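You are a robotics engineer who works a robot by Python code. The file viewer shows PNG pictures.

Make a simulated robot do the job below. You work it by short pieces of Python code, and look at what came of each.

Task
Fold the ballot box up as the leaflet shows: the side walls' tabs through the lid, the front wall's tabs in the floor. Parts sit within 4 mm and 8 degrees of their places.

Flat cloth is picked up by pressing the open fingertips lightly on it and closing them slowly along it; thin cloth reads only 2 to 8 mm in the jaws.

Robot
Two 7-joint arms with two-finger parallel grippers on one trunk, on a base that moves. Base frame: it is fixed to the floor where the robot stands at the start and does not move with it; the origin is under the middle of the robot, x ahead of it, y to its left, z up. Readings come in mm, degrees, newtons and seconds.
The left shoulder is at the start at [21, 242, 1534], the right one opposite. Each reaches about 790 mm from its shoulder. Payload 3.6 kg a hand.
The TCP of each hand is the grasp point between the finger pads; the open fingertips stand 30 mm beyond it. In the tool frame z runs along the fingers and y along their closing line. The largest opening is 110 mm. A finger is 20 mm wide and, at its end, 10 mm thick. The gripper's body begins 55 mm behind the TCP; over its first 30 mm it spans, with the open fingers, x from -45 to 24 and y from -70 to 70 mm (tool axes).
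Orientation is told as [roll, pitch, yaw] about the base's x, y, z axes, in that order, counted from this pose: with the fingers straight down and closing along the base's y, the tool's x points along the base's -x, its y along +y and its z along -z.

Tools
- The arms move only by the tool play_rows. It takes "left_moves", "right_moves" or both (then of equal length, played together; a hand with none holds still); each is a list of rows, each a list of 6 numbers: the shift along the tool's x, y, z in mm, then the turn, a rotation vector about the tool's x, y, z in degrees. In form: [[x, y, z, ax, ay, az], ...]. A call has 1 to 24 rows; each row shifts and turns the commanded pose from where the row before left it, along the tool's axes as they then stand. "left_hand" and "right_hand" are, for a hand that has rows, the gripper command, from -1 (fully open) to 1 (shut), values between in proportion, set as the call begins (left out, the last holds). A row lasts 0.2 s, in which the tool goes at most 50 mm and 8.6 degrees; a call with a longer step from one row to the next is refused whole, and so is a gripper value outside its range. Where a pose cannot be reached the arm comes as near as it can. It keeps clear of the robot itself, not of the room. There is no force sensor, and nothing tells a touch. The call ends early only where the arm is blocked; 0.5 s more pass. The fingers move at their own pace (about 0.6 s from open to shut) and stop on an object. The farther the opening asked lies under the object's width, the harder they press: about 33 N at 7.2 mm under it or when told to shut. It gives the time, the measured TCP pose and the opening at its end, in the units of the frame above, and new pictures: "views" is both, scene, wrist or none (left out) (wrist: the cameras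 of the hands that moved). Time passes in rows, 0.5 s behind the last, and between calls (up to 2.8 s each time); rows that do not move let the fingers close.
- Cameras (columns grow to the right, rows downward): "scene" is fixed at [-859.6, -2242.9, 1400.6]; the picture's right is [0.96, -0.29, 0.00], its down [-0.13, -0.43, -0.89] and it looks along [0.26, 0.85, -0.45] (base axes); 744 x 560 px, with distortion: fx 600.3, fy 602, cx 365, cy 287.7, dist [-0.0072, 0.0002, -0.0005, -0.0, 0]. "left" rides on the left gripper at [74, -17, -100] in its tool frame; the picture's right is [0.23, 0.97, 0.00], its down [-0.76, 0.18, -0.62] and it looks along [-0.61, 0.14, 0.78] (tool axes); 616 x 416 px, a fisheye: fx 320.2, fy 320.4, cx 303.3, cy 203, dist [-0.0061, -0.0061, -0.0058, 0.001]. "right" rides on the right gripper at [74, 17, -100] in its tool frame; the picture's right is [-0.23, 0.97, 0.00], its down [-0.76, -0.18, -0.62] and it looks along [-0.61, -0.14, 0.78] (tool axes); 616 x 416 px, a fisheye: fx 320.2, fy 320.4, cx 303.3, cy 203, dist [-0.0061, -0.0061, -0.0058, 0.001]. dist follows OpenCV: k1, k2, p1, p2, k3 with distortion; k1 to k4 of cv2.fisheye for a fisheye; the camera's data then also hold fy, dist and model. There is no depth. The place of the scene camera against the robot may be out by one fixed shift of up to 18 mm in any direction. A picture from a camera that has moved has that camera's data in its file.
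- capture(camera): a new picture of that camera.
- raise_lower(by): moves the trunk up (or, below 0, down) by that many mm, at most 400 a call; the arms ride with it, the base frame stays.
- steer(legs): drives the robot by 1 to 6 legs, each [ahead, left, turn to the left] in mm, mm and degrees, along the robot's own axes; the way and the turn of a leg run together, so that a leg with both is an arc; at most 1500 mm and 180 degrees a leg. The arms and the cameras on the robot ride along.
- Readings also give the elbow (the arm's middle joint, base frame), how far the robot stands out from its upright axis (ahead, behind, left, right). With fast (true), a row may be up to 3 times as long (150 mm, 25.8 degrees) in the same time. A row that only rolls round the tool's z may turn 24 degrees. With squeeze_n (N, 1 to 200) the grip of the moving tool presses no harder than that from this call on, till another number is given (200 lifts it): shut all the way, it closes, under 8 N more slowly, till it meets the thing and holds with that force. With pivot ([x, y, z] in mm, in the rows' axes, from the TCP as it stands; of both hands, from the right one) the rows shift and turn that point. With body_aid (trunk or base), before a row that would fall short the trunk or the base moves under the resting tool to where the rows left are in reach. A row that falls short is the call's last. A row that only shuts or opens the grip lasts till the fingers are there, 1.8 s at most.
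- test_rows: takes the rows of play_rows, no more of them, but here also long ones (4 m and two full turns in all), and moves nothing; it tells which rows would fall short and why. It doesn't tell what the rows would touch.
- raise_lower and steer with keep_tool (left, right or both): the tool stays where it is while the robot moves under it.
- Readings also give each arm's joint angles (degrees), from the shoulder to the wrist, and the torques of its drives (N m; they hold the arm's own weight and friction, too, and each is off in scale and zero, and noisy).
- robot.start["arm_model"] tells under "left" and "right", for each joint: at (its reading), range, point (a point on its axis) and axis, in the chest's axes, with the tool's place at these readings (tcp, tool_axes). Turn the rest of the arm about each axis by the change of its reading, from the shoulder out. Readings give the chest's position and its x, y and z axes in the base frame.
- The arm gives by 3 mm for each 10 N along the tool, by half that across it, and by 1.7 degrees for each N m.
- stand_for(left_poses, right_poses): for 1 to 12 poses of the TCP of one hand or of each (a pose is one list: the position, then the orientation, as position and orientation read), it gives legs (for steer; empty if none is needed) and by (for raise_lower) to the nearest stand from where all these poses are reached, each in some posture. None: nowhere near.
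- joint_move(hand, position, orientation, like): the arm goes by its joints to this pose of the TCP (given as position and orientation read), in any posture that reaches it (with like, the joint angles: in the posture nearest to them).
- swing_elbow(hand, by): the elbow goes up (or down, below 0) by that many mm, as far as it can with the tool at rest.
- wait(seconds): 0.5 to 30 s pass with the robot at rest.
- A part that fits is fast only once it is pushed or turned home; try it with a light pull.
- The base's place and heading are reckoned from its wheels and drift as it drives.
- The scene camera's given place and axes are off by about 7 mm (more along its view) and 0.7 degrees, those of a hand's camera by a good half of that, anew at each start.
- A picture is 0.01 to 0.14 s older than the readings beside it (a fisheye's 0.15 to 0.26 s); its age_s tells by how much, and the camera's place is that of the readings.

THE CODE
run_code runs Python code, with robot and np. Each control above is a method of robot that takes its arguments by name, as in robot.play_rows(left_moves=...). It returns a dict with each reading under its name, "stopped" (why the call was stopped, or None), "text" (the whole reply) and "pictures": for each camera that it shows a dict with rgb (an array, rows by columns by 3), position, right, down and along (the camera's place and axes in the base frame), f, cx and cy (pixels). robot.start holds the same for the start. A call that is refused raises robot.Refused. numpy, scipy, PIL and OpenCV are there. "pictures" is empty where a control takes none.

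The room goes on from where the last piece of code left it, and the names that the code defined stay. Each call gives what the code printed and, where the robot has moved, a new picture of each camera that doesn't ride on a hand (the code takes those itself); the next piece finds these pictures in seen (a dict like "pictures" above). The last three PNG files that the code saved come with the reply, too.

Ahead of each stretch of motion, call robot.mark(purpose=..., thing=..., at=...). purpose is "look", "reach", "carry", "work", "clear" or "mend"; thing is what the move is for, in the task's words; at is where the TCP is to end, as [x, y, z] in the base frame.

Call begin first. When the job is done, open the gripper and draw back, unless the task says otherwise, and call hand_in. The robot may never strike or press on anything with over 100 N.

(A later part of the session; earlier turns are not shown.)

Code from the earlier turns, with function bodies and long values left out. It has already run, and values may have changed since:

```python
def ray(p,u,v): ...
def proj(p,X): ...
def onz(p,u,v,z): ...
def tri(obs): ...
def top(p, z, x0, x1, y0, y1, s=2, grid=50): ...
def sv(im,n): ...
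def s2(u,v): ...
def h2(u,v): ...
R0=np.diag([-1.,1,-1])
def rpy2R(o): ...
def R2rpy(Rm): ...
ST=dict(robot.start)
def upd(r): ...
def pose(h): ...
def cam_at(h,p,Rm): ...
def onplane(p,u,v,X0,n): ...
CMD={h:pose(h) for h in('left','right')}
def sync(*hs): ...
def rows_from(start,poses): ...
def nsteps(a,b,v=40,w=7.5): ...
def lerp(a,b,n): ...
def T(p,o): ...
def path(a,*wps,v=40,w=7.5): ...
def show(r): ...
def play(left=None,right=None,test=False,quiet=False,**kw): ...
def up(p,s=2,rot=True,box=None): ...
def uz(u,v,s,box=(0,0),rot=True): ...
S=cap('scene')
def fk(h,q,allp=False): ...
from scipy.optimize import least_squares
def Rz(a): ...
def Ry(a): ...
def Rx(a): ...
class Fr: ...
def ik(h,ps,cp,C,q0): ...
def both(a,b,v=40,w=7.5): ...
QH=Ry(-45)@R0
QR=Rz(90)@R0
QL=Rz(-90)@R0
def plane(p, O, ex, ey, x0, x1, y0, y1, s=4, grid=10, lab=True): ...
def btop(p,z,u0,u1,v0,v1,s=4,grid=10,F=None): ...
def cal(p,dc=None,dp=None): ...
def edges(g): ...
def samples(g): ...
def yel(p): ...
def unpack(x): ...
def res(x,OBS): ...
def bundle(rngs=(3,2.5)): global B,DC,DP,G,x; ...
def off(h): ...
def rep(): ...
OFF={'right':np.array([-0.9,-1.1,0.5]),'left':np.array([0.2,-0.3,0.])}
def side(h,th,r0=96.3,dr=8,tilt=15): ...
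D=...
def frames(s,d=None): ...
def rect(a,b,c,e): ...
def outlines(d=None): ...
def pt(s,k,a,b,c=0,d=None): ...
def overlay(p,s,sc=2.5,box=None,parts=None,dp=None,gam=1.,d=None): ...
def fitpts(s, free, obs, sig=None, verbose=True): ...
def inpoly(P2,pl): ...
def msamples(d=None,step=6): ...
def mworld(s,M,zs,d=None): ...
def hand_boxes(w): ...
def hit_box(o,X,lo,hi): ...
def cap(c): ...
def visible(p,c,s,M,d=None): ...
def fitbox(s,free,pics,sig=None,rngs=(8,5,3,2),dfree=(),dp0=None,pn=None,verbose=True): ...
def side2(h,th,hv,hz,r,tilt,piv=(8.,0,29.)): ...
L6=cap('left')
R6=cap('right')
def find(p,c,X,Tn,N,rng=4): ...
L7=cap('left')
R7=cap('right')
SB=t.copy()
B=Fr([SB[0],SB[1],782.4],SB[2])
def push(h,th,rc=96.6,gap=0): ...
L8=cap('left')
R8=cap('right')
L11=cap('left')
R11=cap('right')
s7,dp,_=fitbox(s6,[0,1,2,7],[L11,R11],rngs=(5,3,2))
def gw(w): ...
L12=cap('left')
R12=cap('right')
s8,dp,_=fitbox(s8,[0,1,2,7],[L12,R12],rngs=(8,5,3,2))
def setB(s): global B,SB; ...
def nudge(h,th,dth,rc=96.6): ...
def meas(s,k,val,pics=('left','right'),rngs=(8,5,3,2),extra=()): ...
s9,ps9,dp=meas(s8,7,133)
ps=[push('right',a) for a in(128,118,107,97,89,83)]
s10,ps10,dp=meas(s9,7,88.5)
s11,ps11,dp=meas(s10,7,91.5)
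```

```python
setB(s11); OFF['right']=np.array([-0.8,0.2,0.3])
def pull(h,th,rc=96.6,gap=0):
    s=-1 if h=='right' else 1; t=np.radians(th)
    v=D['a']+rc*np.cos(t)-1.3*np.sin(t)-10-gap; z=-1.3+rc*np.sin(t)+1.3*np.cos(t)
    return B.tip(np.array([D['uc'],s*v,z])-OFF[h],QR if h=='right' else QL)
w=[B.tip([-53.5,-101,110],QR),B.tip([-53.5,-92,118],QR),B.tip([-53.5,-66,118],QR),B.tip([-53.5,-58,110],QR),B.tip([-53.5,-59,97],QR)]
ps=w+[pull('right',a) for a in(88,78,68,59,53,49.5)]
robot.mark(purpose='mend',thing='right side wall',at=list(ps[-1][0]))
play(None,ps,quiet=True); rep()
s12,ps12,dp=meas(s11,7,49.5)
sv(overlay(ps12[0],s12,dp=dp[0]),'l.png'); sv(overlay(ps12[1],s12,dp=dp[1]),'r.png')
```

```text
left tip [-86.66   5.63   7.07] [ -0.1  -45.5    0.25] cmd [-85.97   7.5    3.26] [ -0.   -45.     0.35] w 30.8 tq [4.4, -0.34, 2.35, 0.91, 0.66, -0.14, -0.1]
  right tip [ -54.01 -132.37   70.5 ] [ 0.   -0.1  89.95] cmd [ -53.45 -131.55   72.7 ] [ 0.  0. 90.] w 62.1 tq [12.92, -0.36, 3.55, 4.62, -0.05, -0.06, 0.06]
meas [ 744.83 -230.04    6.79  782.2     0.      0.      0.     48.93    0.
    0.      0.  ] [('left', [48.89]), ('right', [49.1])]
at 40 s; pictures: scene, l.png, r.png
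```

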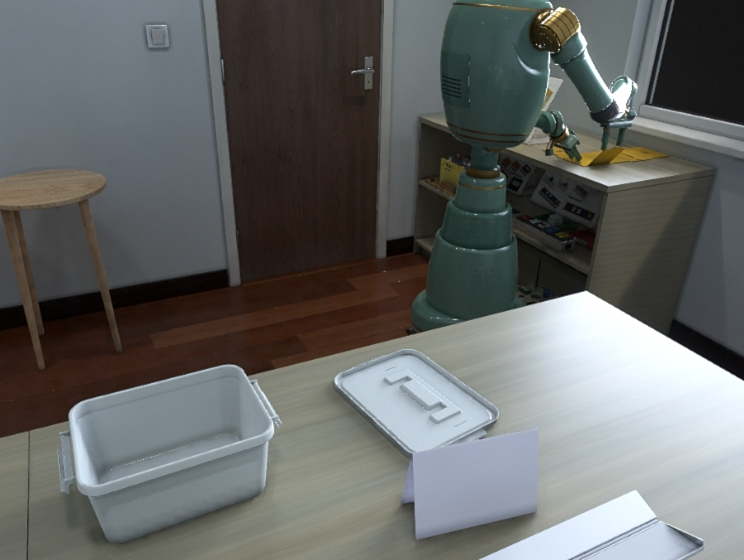

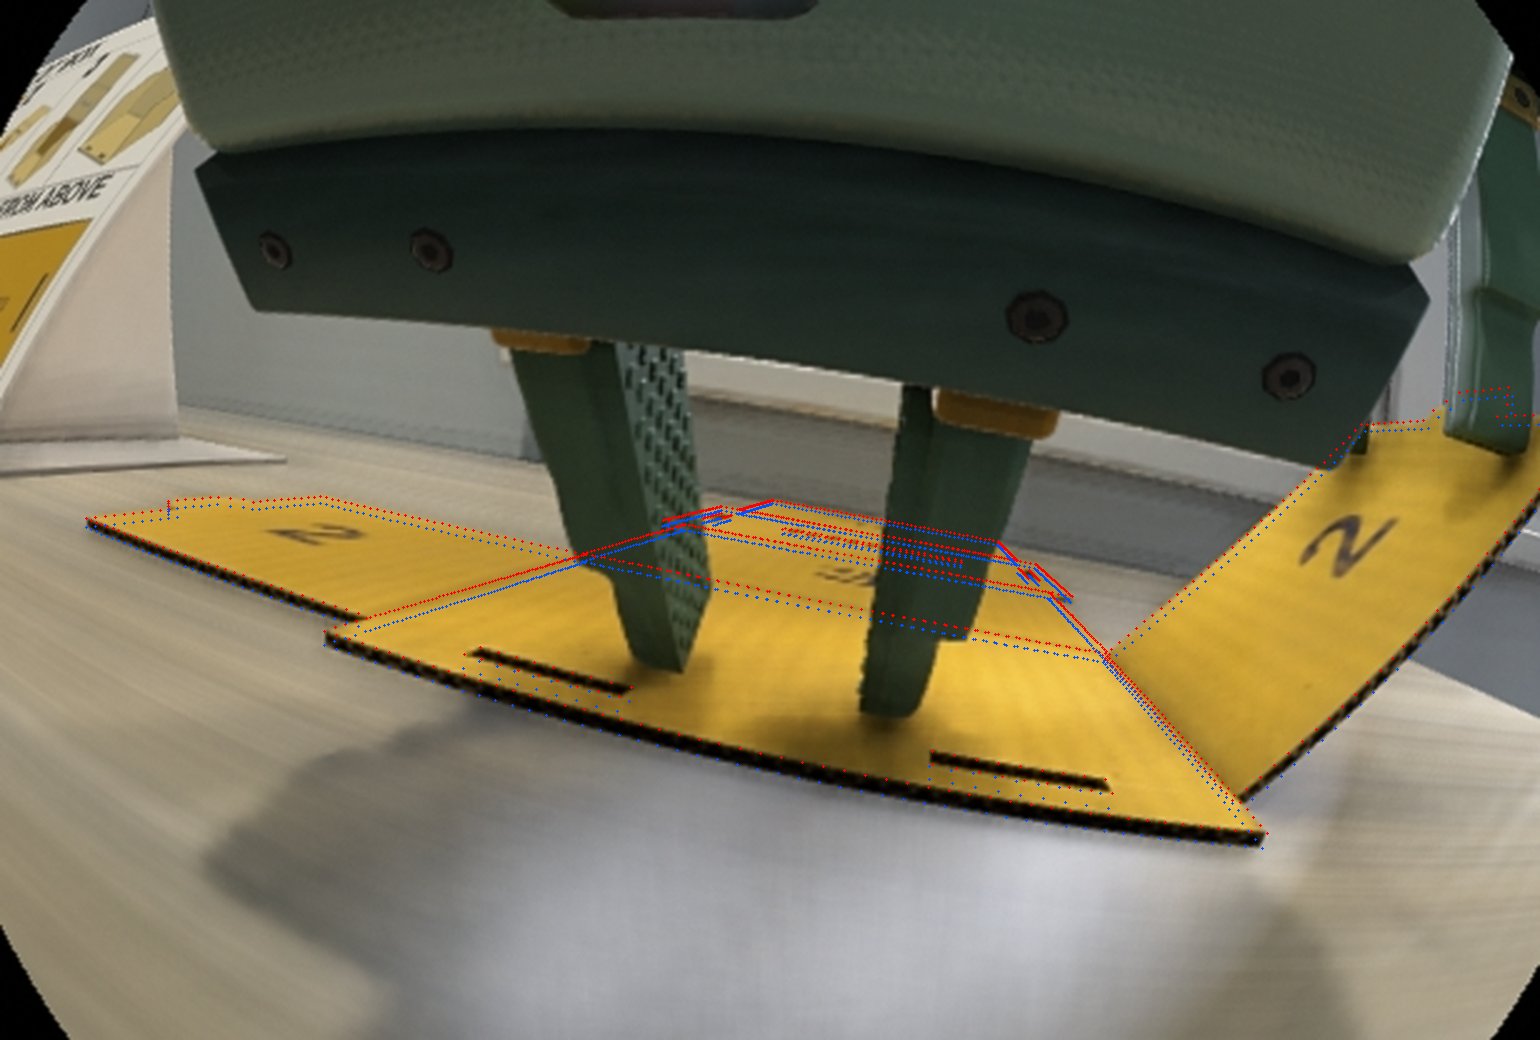

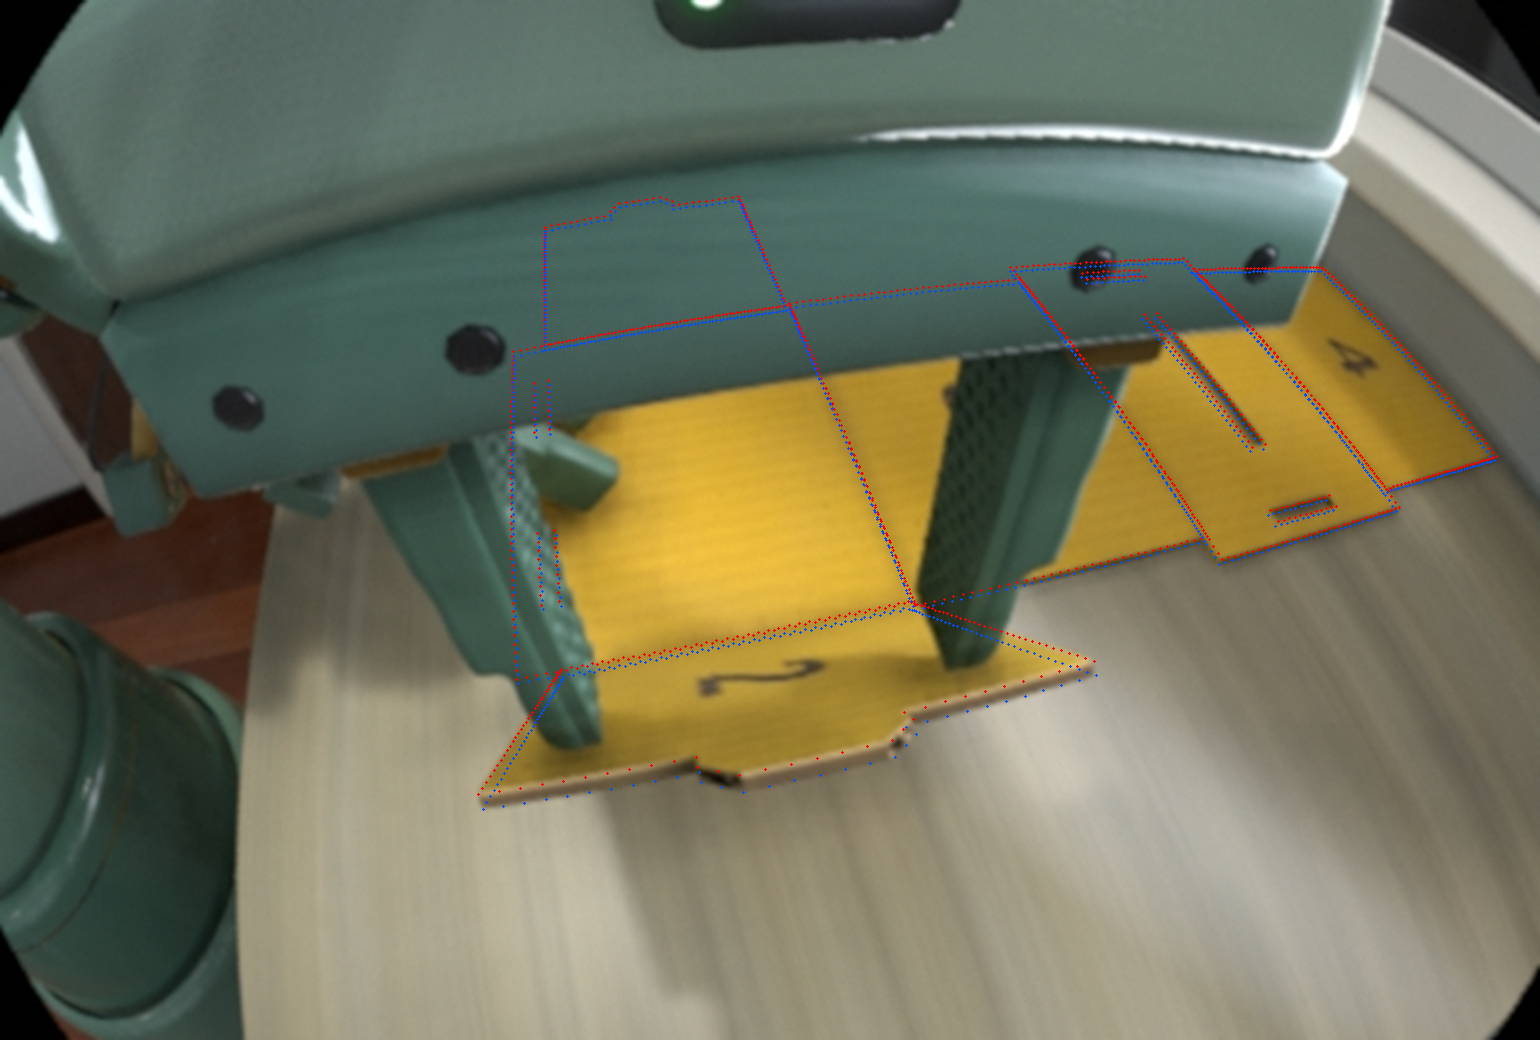

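```python
ps=[pull('right',a) for a in(55,65,76,86,92,97)]
play(None,ps,quiet=True); rep()
s13,ps13,dp=meas(s12,7,89,rngs=(14,8,5,3,2))
sv(overlay(ps13[0],s13,dp=dp[0]),'l.png'); sv(overlay(ps13[1],s13,dp=dp[1]),'r.png')
```

```text
left tip [-86.66   5.63   7.07] [ -0.1  -45.5    0.25] cmd [-85.97   7.5    3.26] [ -0.   -45.     0.35] w 30.8 tq [4.25, 0.11, 2.24, 0.9, 0.71, -0.08, -0.13]
  right tip [-55.73 -56.74  93.2 ] [ 0.   -0.1  89.95] cmd [-53.45 -56.74  94.12] [ 0.  0. 90.] w 62.1 tq [13.19, -2.24, 3.26, 5.04, -0.04, -0.02, 0.03]
meas [ 744.23 -228.56    6.82  782.2     0.      0.      0.     88.86    0.
    0.      0.  ] [('left', [91.63]), ('right', [87.26])]
at 41 s; pictures: scene, l.png, r.png
```

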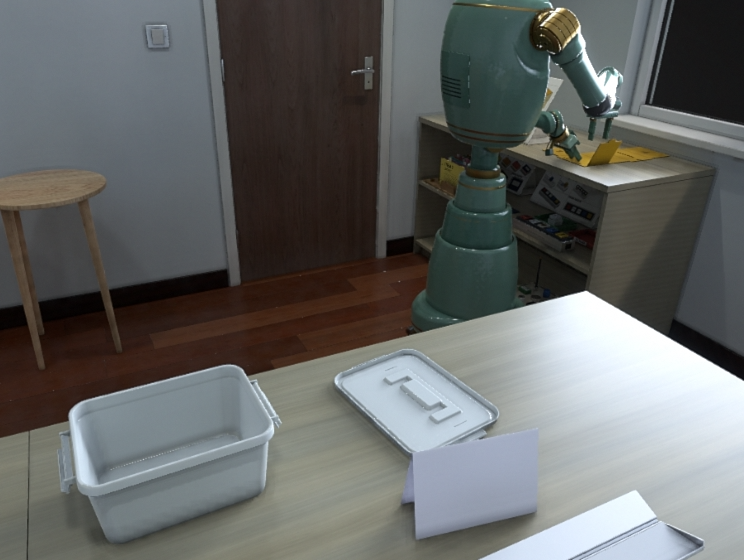

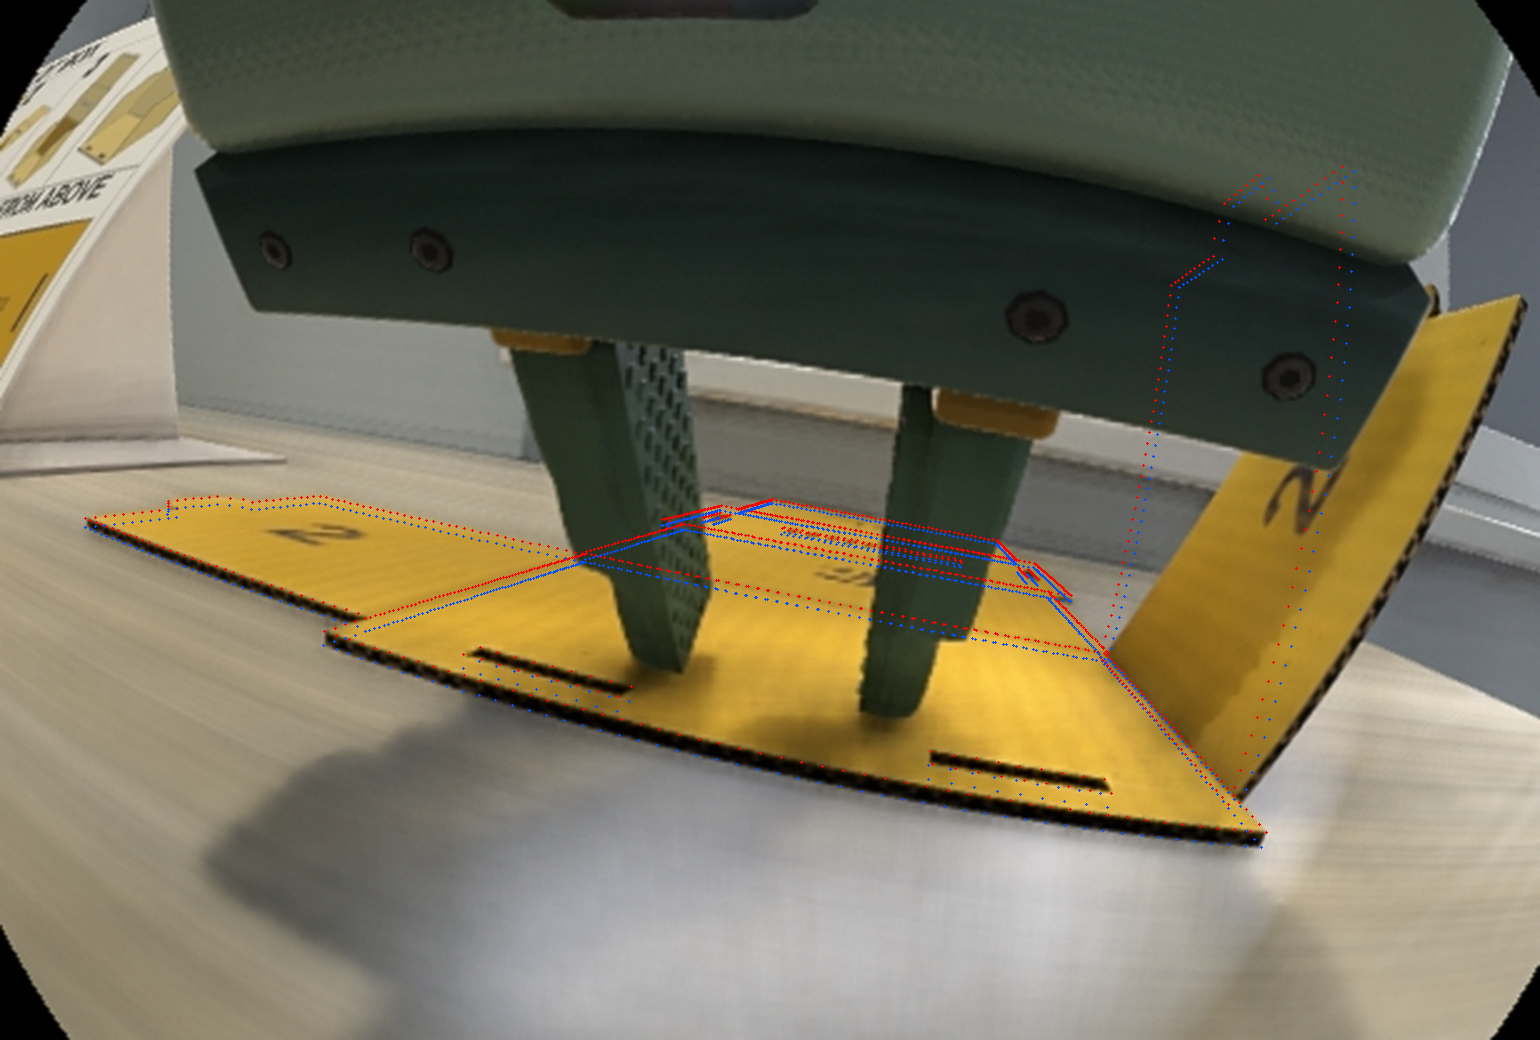

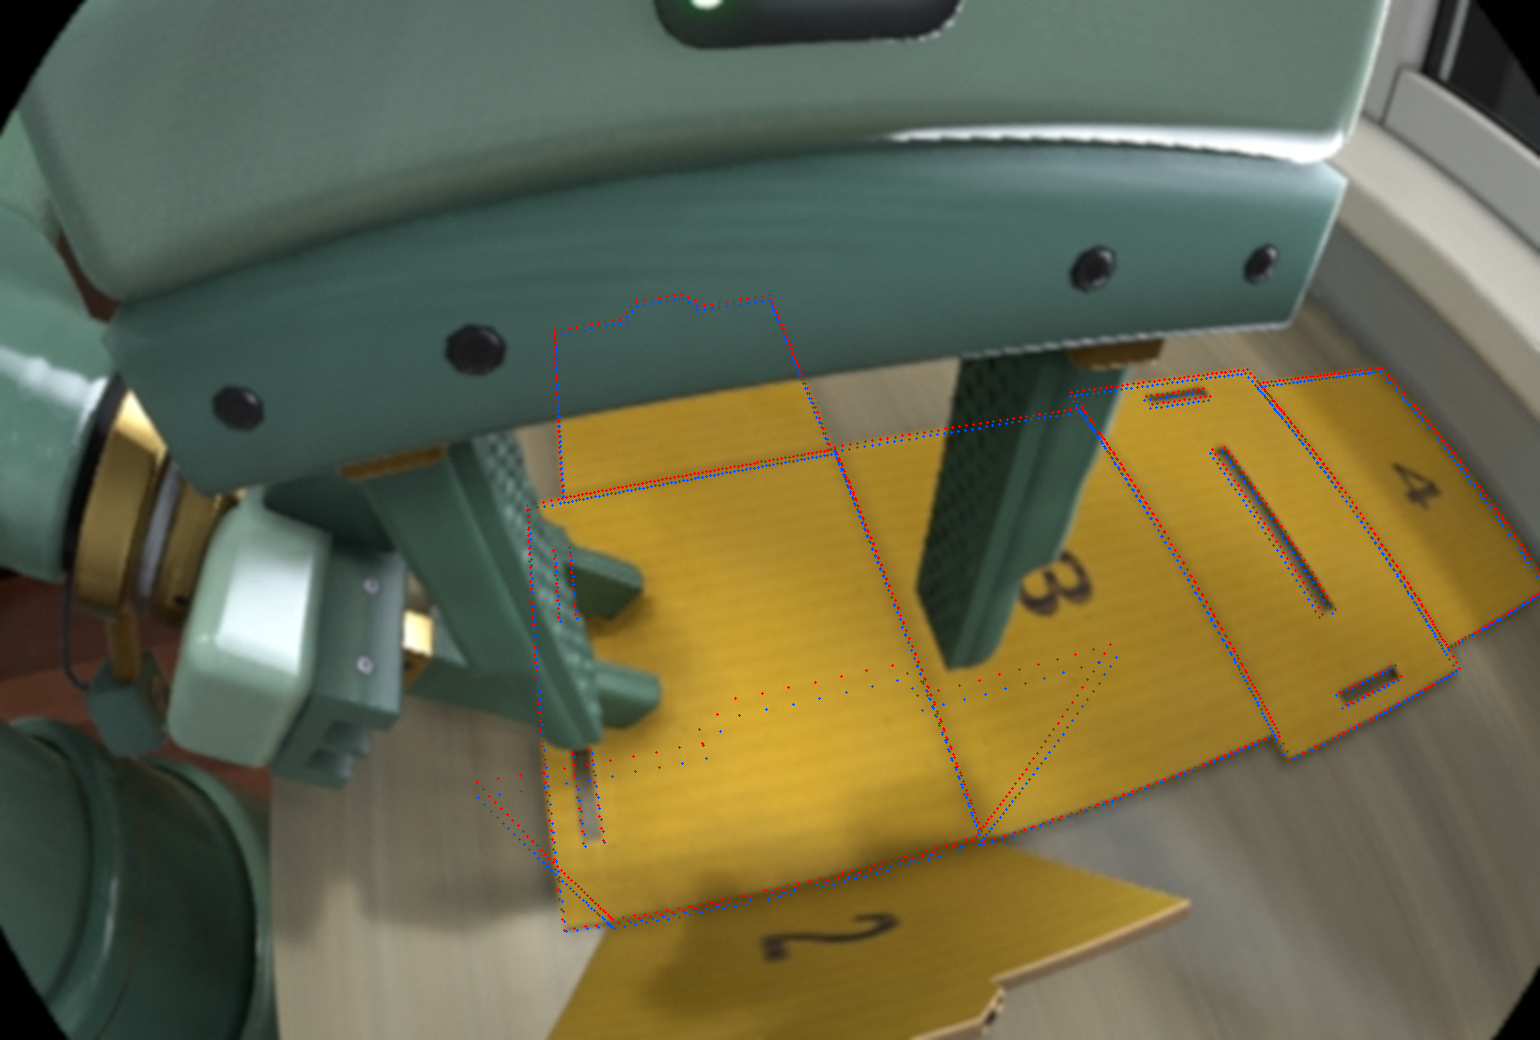

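```python
s13,ps13,dp=meas(s12,7,65,rngs=(14,8,5,3,2))
# go over the earlier held / resting pictures again with each camera alone
for nm,pp,v in (('95 held',[L6,R6],95.5),('58 rest',[L7,R7],58.3),('123 held',[L8,R8],123.3),('80 rest',[L11,R11],80.6)):
    s=s7.copy(); s[7]=v
    print(nm,[fitbox(s,[0,1,2,7],[p],rngs=(6,4,3,2),verbose=False)[0][7].round(2) for p in pp])
```

```text
meas [ 744.1  -228.68    6.77  782.2     0.      0.      0.     64.8     0.
    0.      0.  ] [('left', [64.89]), ('right', [64.77])]
95 held [np.float64(95.73), np.float64(95.57)]
58 rest [np.float64(58.33), np.float64(58.18)]
123 held [np.float64(123.66), np.float64(122.85)]
80 rest [np.float64(80.67), np.float64(80.68)]
at 41 s; pictures: none, as the robot has not moved
```

```python
setB(s13); OFF['right']=np.array([-1.0,0.3,-0.4])
w=[B.tip([-53.3,-80,108],QR),B.tip([-53.3,-112,111],QR),B.tip([-53.3,-140,109],QR),B.tip([-53.3,-150,99],QR),push('right',65,gap=8)]
ps=w+[push('right',a) for a in(68,79,90,101,112,121,127,130)]
robot.mark(purpose='mend',thing='right side wall',at=list(ps[-1][0]))
play(None,ps,quiet=True); rep(); print(ST['t'])
s14,ps14,dp=meas(s13,7,130)
ps=[push('right',a) for a in(125,116,106,97,89,82)]
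play(None,ps,quiet=True); rep(); print(ST['t'])
s15,ps15,dp=meas(s14,7,88.5)
sv(overlay(ps15[0],s15,dp=dp[0]),'l.png'); sv(overlay(ps15[1],s15,dp=dp[1]),'r.png')
```

```text
left tip [-85.76   3.39   7.07] [  0.   -45.5    0.13] cmd [-85.08   5.14   3.26] [ -0.   -45.     0.33] w 30.4 tq [4.39, -0.41, 2.34, 1.14, 0.68, -0.1, -0.09]
  right tip [-54.46 -29.45  74.3 ] [ 0.   -0.1  89.93] cmd [-53.25 -28.8   73.94] [ 0.  0. 90.] w 62.1 tq [13.0, -3.67, 2.76, 5.14, 0.14, 0.05, 0.08]
44.3
meas [ 743.93 -228.57    6.82  782.2     0.      0.      0.    129.85    0.
    0.      0.  ] [('left', [130.0]), ('right', [128.65])]
  left tip [-85.76   3.37   7.07] [ -0.1  -45.5    0.23] cmd [-85.08   5.14   3.26] [ -0.   -45.     0.33] w 30.4 tq [4.09, -0.68, 2.53, 0.95, 0.65, -0.31, -0.05]
  right tip [ -53.59 -106.03   93.6 ] [ 0.   -0.2  89.93] cmd [ -53.25 -106.58   94.44] [ 0.  0. 90.] w 62.1 tq [13.32, -1.24, 3.18, 4.89, 0.13, -0.13, 0.08]
46.0
meas [ 744.75 -229.45    6.77  782.2     0.      0.      0.     85.11    0.
    0.      0.  ] [('left', [85.1]), ('right', [85.12])]
at 46 s; pictures: scene, l.png, r.png
```

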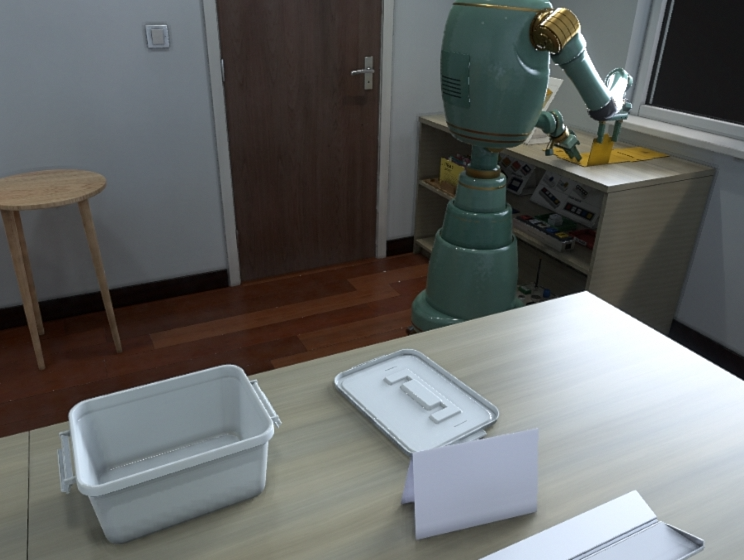

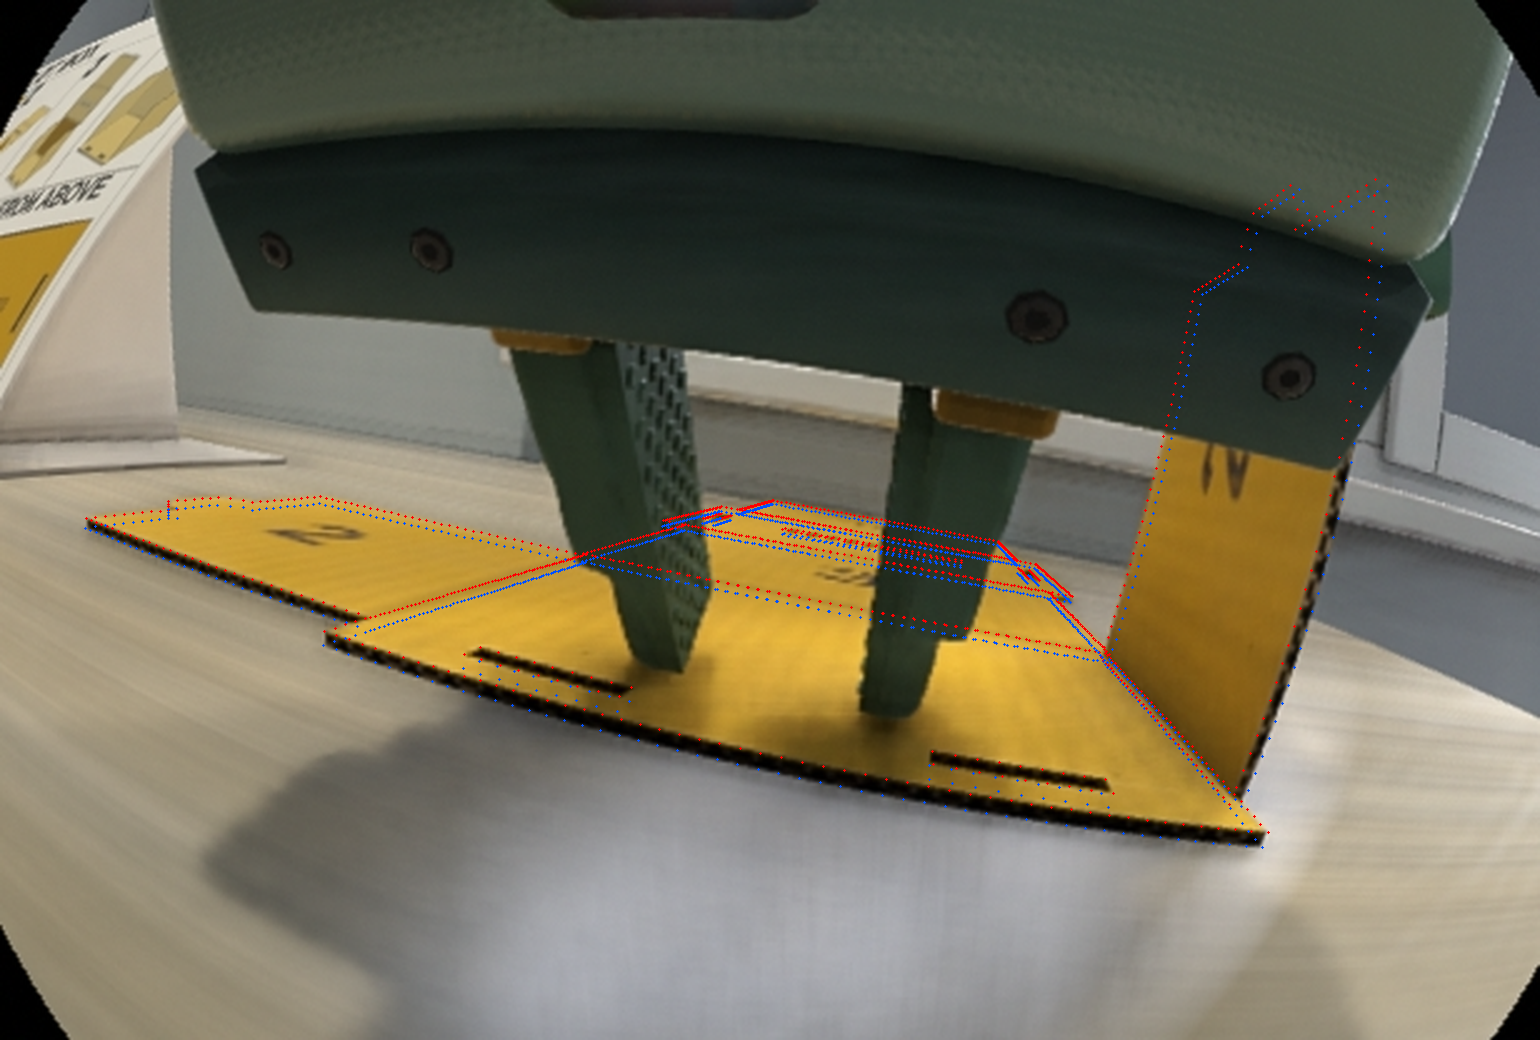

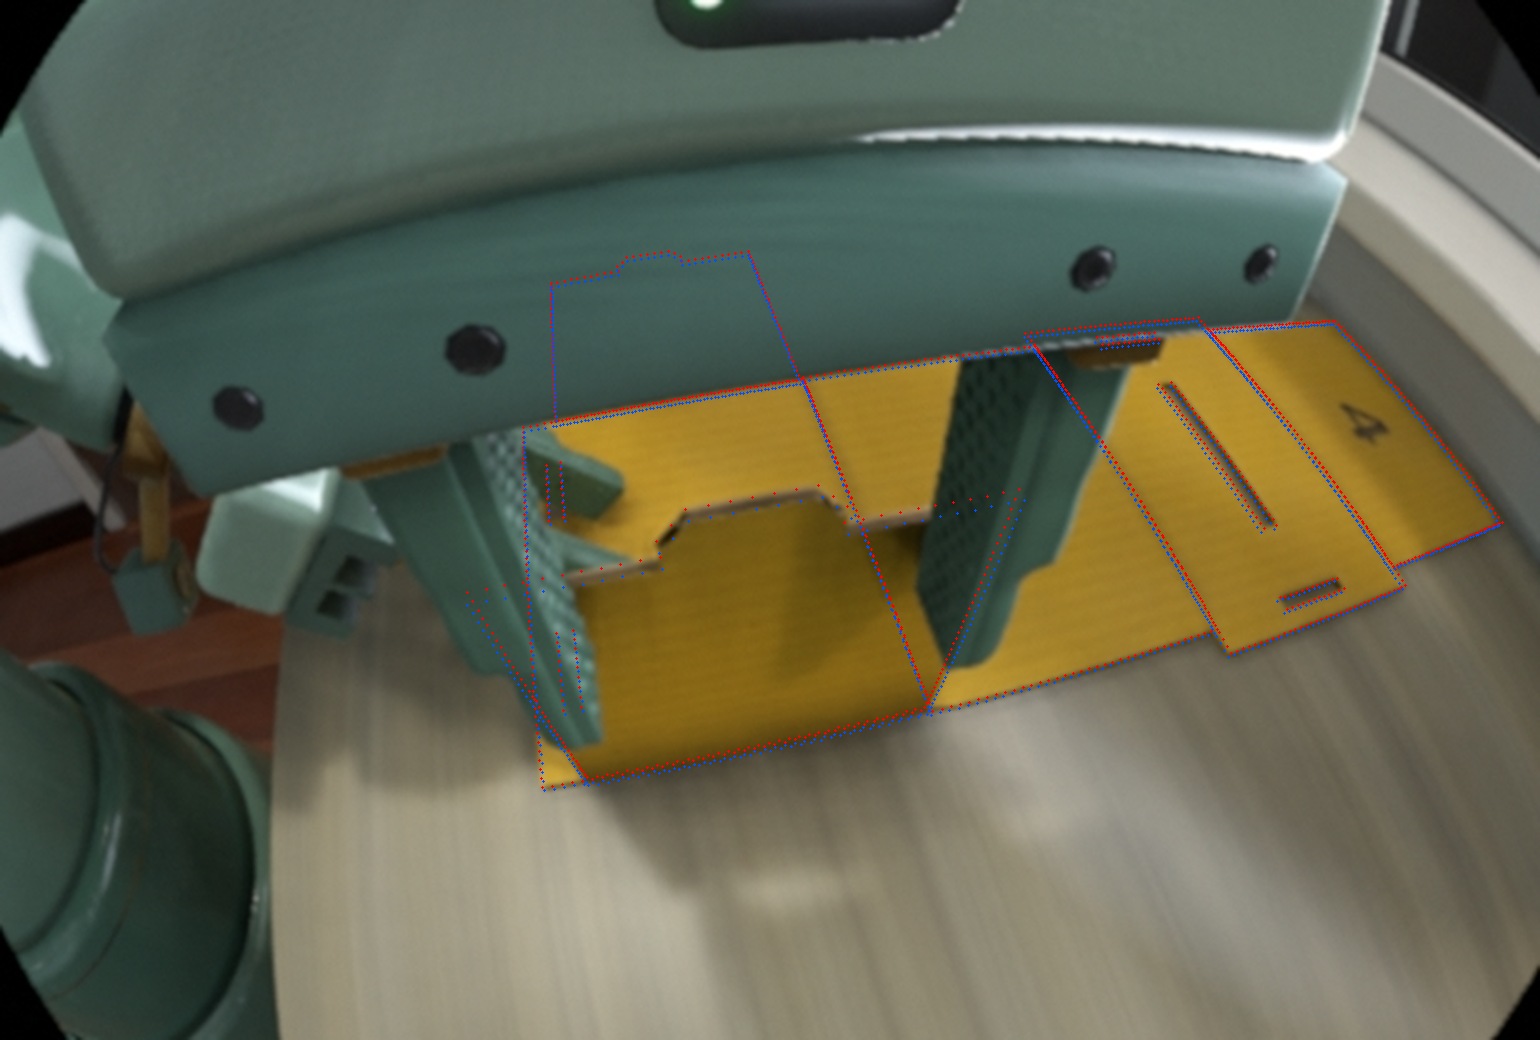

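```python
# (angles at the ends of 0.2 s rows, dwell) per stroke, resting angle after it
def rows_t(a): return [(0.2,v) for v in a]
TR=[(rows_t([2,6,12,18,25,33,40])+[(.5,40)]+rows_t([48,57,66,75,84,91,95.6])+[(.5+.2,95.6),(.05,50)],58.3),
 (rows_t([60,70,80,90,100,109,116,121,123.4])+[(.5,123.4)]+rows_t([116,106,96,88,81]),80.65),
 (rows_t([82,89,99,109,118,125,129,131.1])+[(.5,131.1),(.2,133.8),(.5,133.8)]+rows_t([128,118,107,97,89]),91.95),
 (rows_t([88,78,68,59,53,48.9])+[(.5,48.9)]+rows_t([55,65,76]),64.8),
 (rows_t([68,79,90,101,112,121,127,130])+[(.5,130)]+rows_t([125,116,106,97,89,82]),85.1)]
def simc(par,trials,kind,r=0.,th=0.):
    out=[]
    for segs,_ in trials:
        for d,v in segs:
            n=max(1,int(d/.02))
            for a in np.linspace(th,v,n+1)[1:]:
                dt=d/n
                if kind=='visco':
                    b,Y,tau=par; e=a-r; r+=np.sign(e)*max(abs(e)-Y,0)*(1-np.exp(-dt/tau))
                elif kind=='plast+creep':
                    b,Y,tau=par; r=np.clip(r,a-Y,a+Y); r+=(a-r)*dt/tau
                elif kind=='asym':
                    b,Y,tau,Y2=par; e=a-r; r+=(max(e-Y,0)-max(-e-Y2,0))*(1-np.exp(-dt/tau))
                elif kind=='target':
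                    b,Y,tau=par; e=b*a-r; r+=np.sign(e)*max(abs(e)-Y,0)*(1-np.exp(-dt/tau))
            th=v
        th=r*(par[0] if kind!='target' else 1); out.append(th)
    return np.array(out)
yy=np.array([t[1] for t in TR]); FITS={}
for kind,p0 in(('visco',[.85,25,.5]),('plast+creep',[.85,27,20]),('asym',[.9,25,.5,15]),('target',[.85,15,.5])):
    z=least_squares(lambda p:simc(p,TR,kind)-yy,p0,bounds=(1e-3,500),diff_step=1e-3); FITS[kind]=z.x
    print(kind,z.x,z.fun,[ (m,simc(z.x,TR+[(rows_t([88,98,108,118,125,m-2.5,m])+[(.5,m)]+rows_t([m-5,118,107,97,89]),0)],kind)[-1].round(1)) for m in(130,132,133,134)])
```

```text
visco [ 0.84 23.87  0.48] [-1.    0.22 -0.53 -0.24  1.2 ] [(130, np.float64(88.5)), (132, np.float64(89.9)), (133, np.float64(90.6)), (134, np.float64(91.3))]
plast+creep [ 0.85 33.34  4.19] [-1.17  0.07  0.01 -0.36  0.97] [(130, np.float64(91.5)), (132, np.float64(91.8)), (133, np.float64(92.0)), (134, np.float64(92.1))]
asym [ 0.73  2.48  0.9  28.9 ] [-0.09  0.19 -0.17  0.02  0.05] [(130, np.float64(89.6)), (132, np.float64(90.4)), (133, np.float64(90.8)), (134, np.float64(91.2))]
target [ 0.84 20.07  0.48] [-1.    0.22 -0.53 -0.24  1.2 ] [(130, np.float64(88.5)), (132, np.float64(89.9)), (133, np.float64(90.6)), (134, np.float64(91.3))]
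at 46 s; pictures: none, as the robot has not moved
```

```python
ps=[push('right',a) for a in(88,98,108,118,124,127.5,129.7)]
robot.mark(purpose='work',thing='right side wall',at=list(ps[-1][0]))
play(None,ps,quiet=True); print(ST['t'])
s14,ps14,dp=meas(s15,7,130)
ps=[push('right',a) for a in(125,116,106,97,90,84)]
play(None,ps,quiet=True); rep(); print(ST['t'])
s16,ps16,dp=meas(s14,7,89)
sv(overlay(ps16[1],s16,dp=dp[1]),'r.png')
TR.append((rows_t([88,98,108,118,124,127.5,s14[7]])+[(.5,s14[7])]+rows_t([125,116,106,97,90]),s16[7]))
yy=np.array([t[1] for t in TR])
for kind,p0 in list(FITS.items())[:3]:
    z=least_squares(lambda p:simc(p,TR,kind)-yy,p0,bounds=(1e-3,500),diff_step=1e-3); FITS[kind]=z.x
    print(kind,z.x,z.fun,[ (m,simc(z.x,TR+[(rows_t([90,100,110,118,m-6,m-2.5,m])+[(.5,m)]+rows_t([m-5,118,107,97,90]),0)],kind)[-1].round(1)) for m in(126,128,130,132)])
```

```text
47.7
meas [ 744.73 -228.22    6.8   782.2     0.      0.      0.    129.22    0.
    0.      0.  ] [('left', [129.41]), ('right', [127.96])]
  left tip [-85.66   3.38   7.07] [  0.   -45.5    0.13] cmd [-85.08   5.14   3.26] [ -0.   -45.     0.33] w 30.4 tq [4.14, -0.63, 2.35, 1.1, 0.72, -0.1, -0.05]
  right tip [ -54.24 -102.13   94.9 ] [ 0.   -0.2  89.93] cmd [ -53.25 -102.75   94.96] [ 0.  0. 90.] w 62.1 tq [13.13, -1.54, 3.3, 4.79, 0.08, -0.12, 0.09]
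49.3
meas [ 744.25 -230.13    6.76  782.2     0.      0.      0.     90.12    0.
    0.      0.  ] [('left', [90.21]), ('right', [90.05])]
visco [ 0.84 22.36  0.56] [-1.18  0.44  0.35 -0.31  1.47 -1.21] [(126, np.float64(88.9)), (128, np.float64(88.9)), (130, np.float64(89.9)), (132, np.float64(91.2))]
plast+creep [ 0.85 33.1   4.34] [-1.26 -0.08 -0.43 -0.5   0.82  0.86] [(126, np.float64(93.2)), (128, np.float64(93.6)), (130, np.float64(93.9)), (132, np.float64(94.3))]
asym [ 0.72  0.    0.98 28.  ] [-0.17  0.36  0.11  0.04  0.06 -0.4 ] [(126, np.float64(89.4)), (128, np.float64(90.1)), (130, np.float64(90.9)), (132, np.float64(91.6))]
at 49 s; pictures: scene, r.png
```

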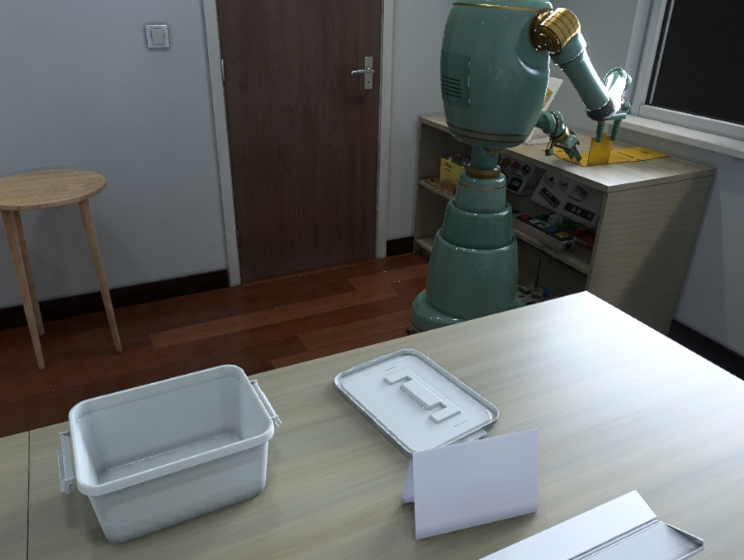

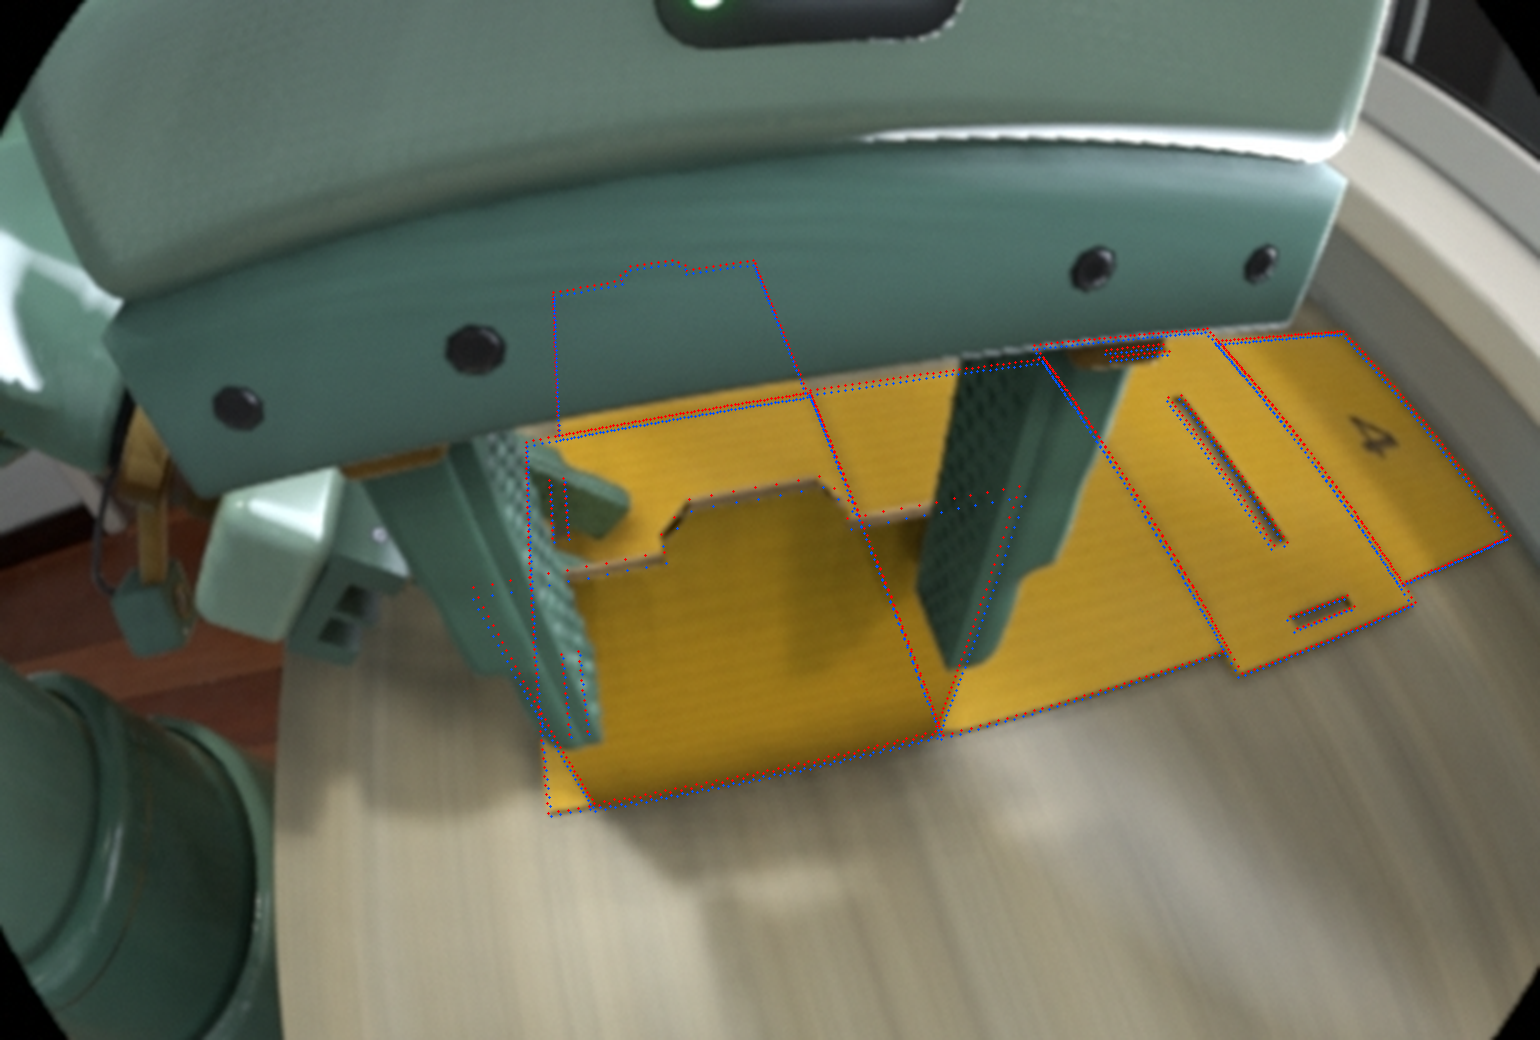

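```python
setB(s16)
def PO(ps): return [float(v) for v in ps[0]]+[float(v) for v in R2rpy(ps[1])]
def chest(): return np.array(ST['chest position']),np.array(ST['chest axes']).T
print(chest(),ST['trunk travel left (down, up)'],ST['left_joint angles'],ST['right_joint angles'])
rp={'pinchL0':B.tip([-54,175,-2],QR),'pinchL15':B.tip([-54,175,-2],Rx(15)@QR),'overL':B.tip([-54,22,80],QR),
'edge':B.tip([90,-26,2],Ry(-10)@R0),'edge90':B.tip([90,-91,-2],QR),'lidv':B.tip([0,-85,205],Rx(90)@Rz(90)@R0),'lidv2':B.tip([0,-85,205],Rx(90)@Rz(-90)@R0),'lidh':B.tip([-92,-85,112],Rx(90)@R0),'lidh2':B.tip([-92,-85,112],Rx(90)@Rz(180)@R0)}
for k,ps in rp.items():
    r=robot.stand_for(right_poses=[PO(ps)],left_poses=[PO(B.tip([-70,0,7],QH))]); print(k,r['text'].replace('\n',' | '))
print(onz(S,587,292,750),onz(S,744,385,750))
```

```text
(array([ 237. , -301.1, 1282. ]), array([[ 0.99, -0.12,  0.07],
       [ 0.12,  0.99,  0.01],
       [-0.07,  0.  ,  1.  ]])) [-396.0, 367.0] [23.5, 9.3, -66.6, 86.5, 1.2, -81.2, 96.6] [42.0, 7.5, -41.1, 80.2, 78.3, -132.2, -1.2]
pinchL0 legs: [[0.0, 150.0, 0.0]] | by: -300.0
pinchL15 legs: [[0.0, 150.0, 0.0]] | by: -300.0
overL legs: [] | by: -200.0
edge legs: [[0.0, 150.0, 0.0]] | by: -300.0
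edge90 legs: [[0.0, 150.0, 0.0]] | by: -300.0
code41:9: UserWarning: Gimbal lock detected. Setting third angle to zero since it is not possible to uniquely determine all angles.
  r=robot.stand_for(right_poses=[PO(ps)],left_poses=[PO(B.tip([-70,0,7],QH))]); print(k,r['text'].replace('\n',' | '))
lidv legs: [] | by: -200.0
lidv2 legs: [] | by: -200.0
lidh legs: [] | by: -100.0
lidh2 legs: [] | by: -100.0
[   17.21 -1180.18   750.  ] [   66.09 -1585.22   750.  ]
at 49 s; pictures: scene
```

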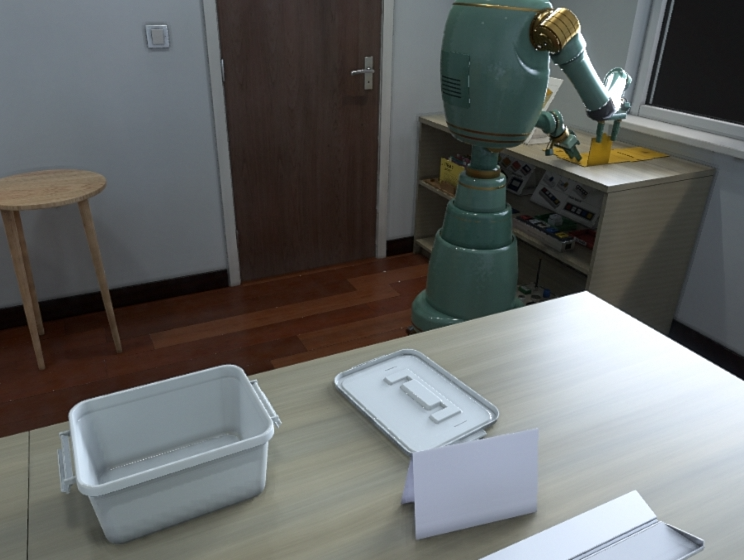

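```python
def sim1(par,segs,s,th=None):
    b,Y,tau=par; th=s if th is None else th
    for d,v in segs:
        n=max(1,int(d/.02))
        for a in np.linspace(th,v,n+1)[1:]: s+=max(b*(a-Y)-s,0)*(1-np.exp(-d/n/tau))
        th=v
    return s
FW=[(TR[0][0],0,58.3+.8),(TR[1][0],58.3+.8,80.65+.25),(TR[2][0],80.9,91.95),(TR[4][0],64.8+.6,85.1+.1),(TR[5][0],85.2,90.12)]
z=least_squares(lambda p:[sim1(p,a,b)-c for a,b,c in FW],[.72,0,1.]); CP=z.x; print(CP.round(3).tolist(),z.fun, 90/CP[0]+CP[1])
QH2=Ry(-50)@R0
def spline(a,wps,ns):
    out=[]
    for b,n in zip(wps,ns): out+=lerp(a,b,n); a=b
    return out
def smooth(a,ps,k=2):
    # round the corners of a list of poses; the ends stay
    for _ in range(k):
        q=[a]+ps; new=[]
        for i in range(1,len(q)-1):
            m=lerp(q[i-1],q[i+1],2)[0]; new.append(lerp(q[i],m,2)[0])
        ps=new+[ps[-1]]
    return ps
la=smooth(CMD['left'],spline(CMD['left'],[B.tip([-90,20,40],Rz(-8)@Ry(-42)@R0),B.tip([-70,130,70],Rz(-55)@Ry(-15)@R0),B.tip([-54.2,174,50],QL),B.tip([-54.2,175,12],QL)],[2,8,6,2]))
ra=smooth(CMD['right'],spline(CMD['right'],[B.tip([-85,-140,105],Rz(70)@R0),B.tip([-150,-115,85],Rz(30)@Ry(-28)@R0),B.tip([-140,-30,45],Rz(5)@Ry(-45)@R0),B.tip([-99,-8,20],QH2)],[3,7,5,3]))
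for a,b in zip(la,ra): print(B.inv(a)[0].round(),B.inv(b)[0].round())
print(np.abs(np.array(rows_from(CMD['left'],la))).max(0),np.linalg.norm(np.array(rows_from(CMD['left'],la))[:,3:],axis=1).max(),np.linalg.norm(np.array(rows_from(CMD['right'],ra))[:,3:],axis=1).max())
play(la,ra,test=True);
```

```text
[0.657, -12.07, 1.075] [ 0.08 -0.21  0.43 -0.06 -0.31] 124.82945922220212
[-87.  14.  21.] [ -64. -114.   98.]
[-88.  22.  34.] [ -74. -126.  101.]
[-87.  33.  43.] [ -85. -134.  102.]
[-84.  46.  47.] [ -95. -135.  101.]
[-82.  60.  51.] [-104. -132.   99.]
[-79.  73.  54.] [-113. -128.   96.]
[-77.  87.  58.] [-123. -124.   93.]
[-75. 101.  62.] [-132. -121.   90.]
[-72. 115.  65.] [-140. -117.   87.]
[-70. 127.  67.] [-146. -110.   83.]
[-68. 137.  66.] [-147.  -97.   76.]
[-65. 144.  63.] [-146.  -80.   69.]
[-63. 152.  60.] [-144.  -63.   61.]
[-60. 159.  56.] [-141.  -47.   53.]
[-57. 166.  52.] [-135.  -33.   45.]
[-55. 171.  44.] [-126.  -23.   37.]
[-54. 174.  30.] [-113.  -15.   28.]
[-54. 175.  12.] [-99.  -8.  20.]
[11.77 15.02 18.01  2.87  3.18  5.8 ] 6.727402512782155 6.9278663005261025
every row is in reach
at 49 s; pictures: scene
```

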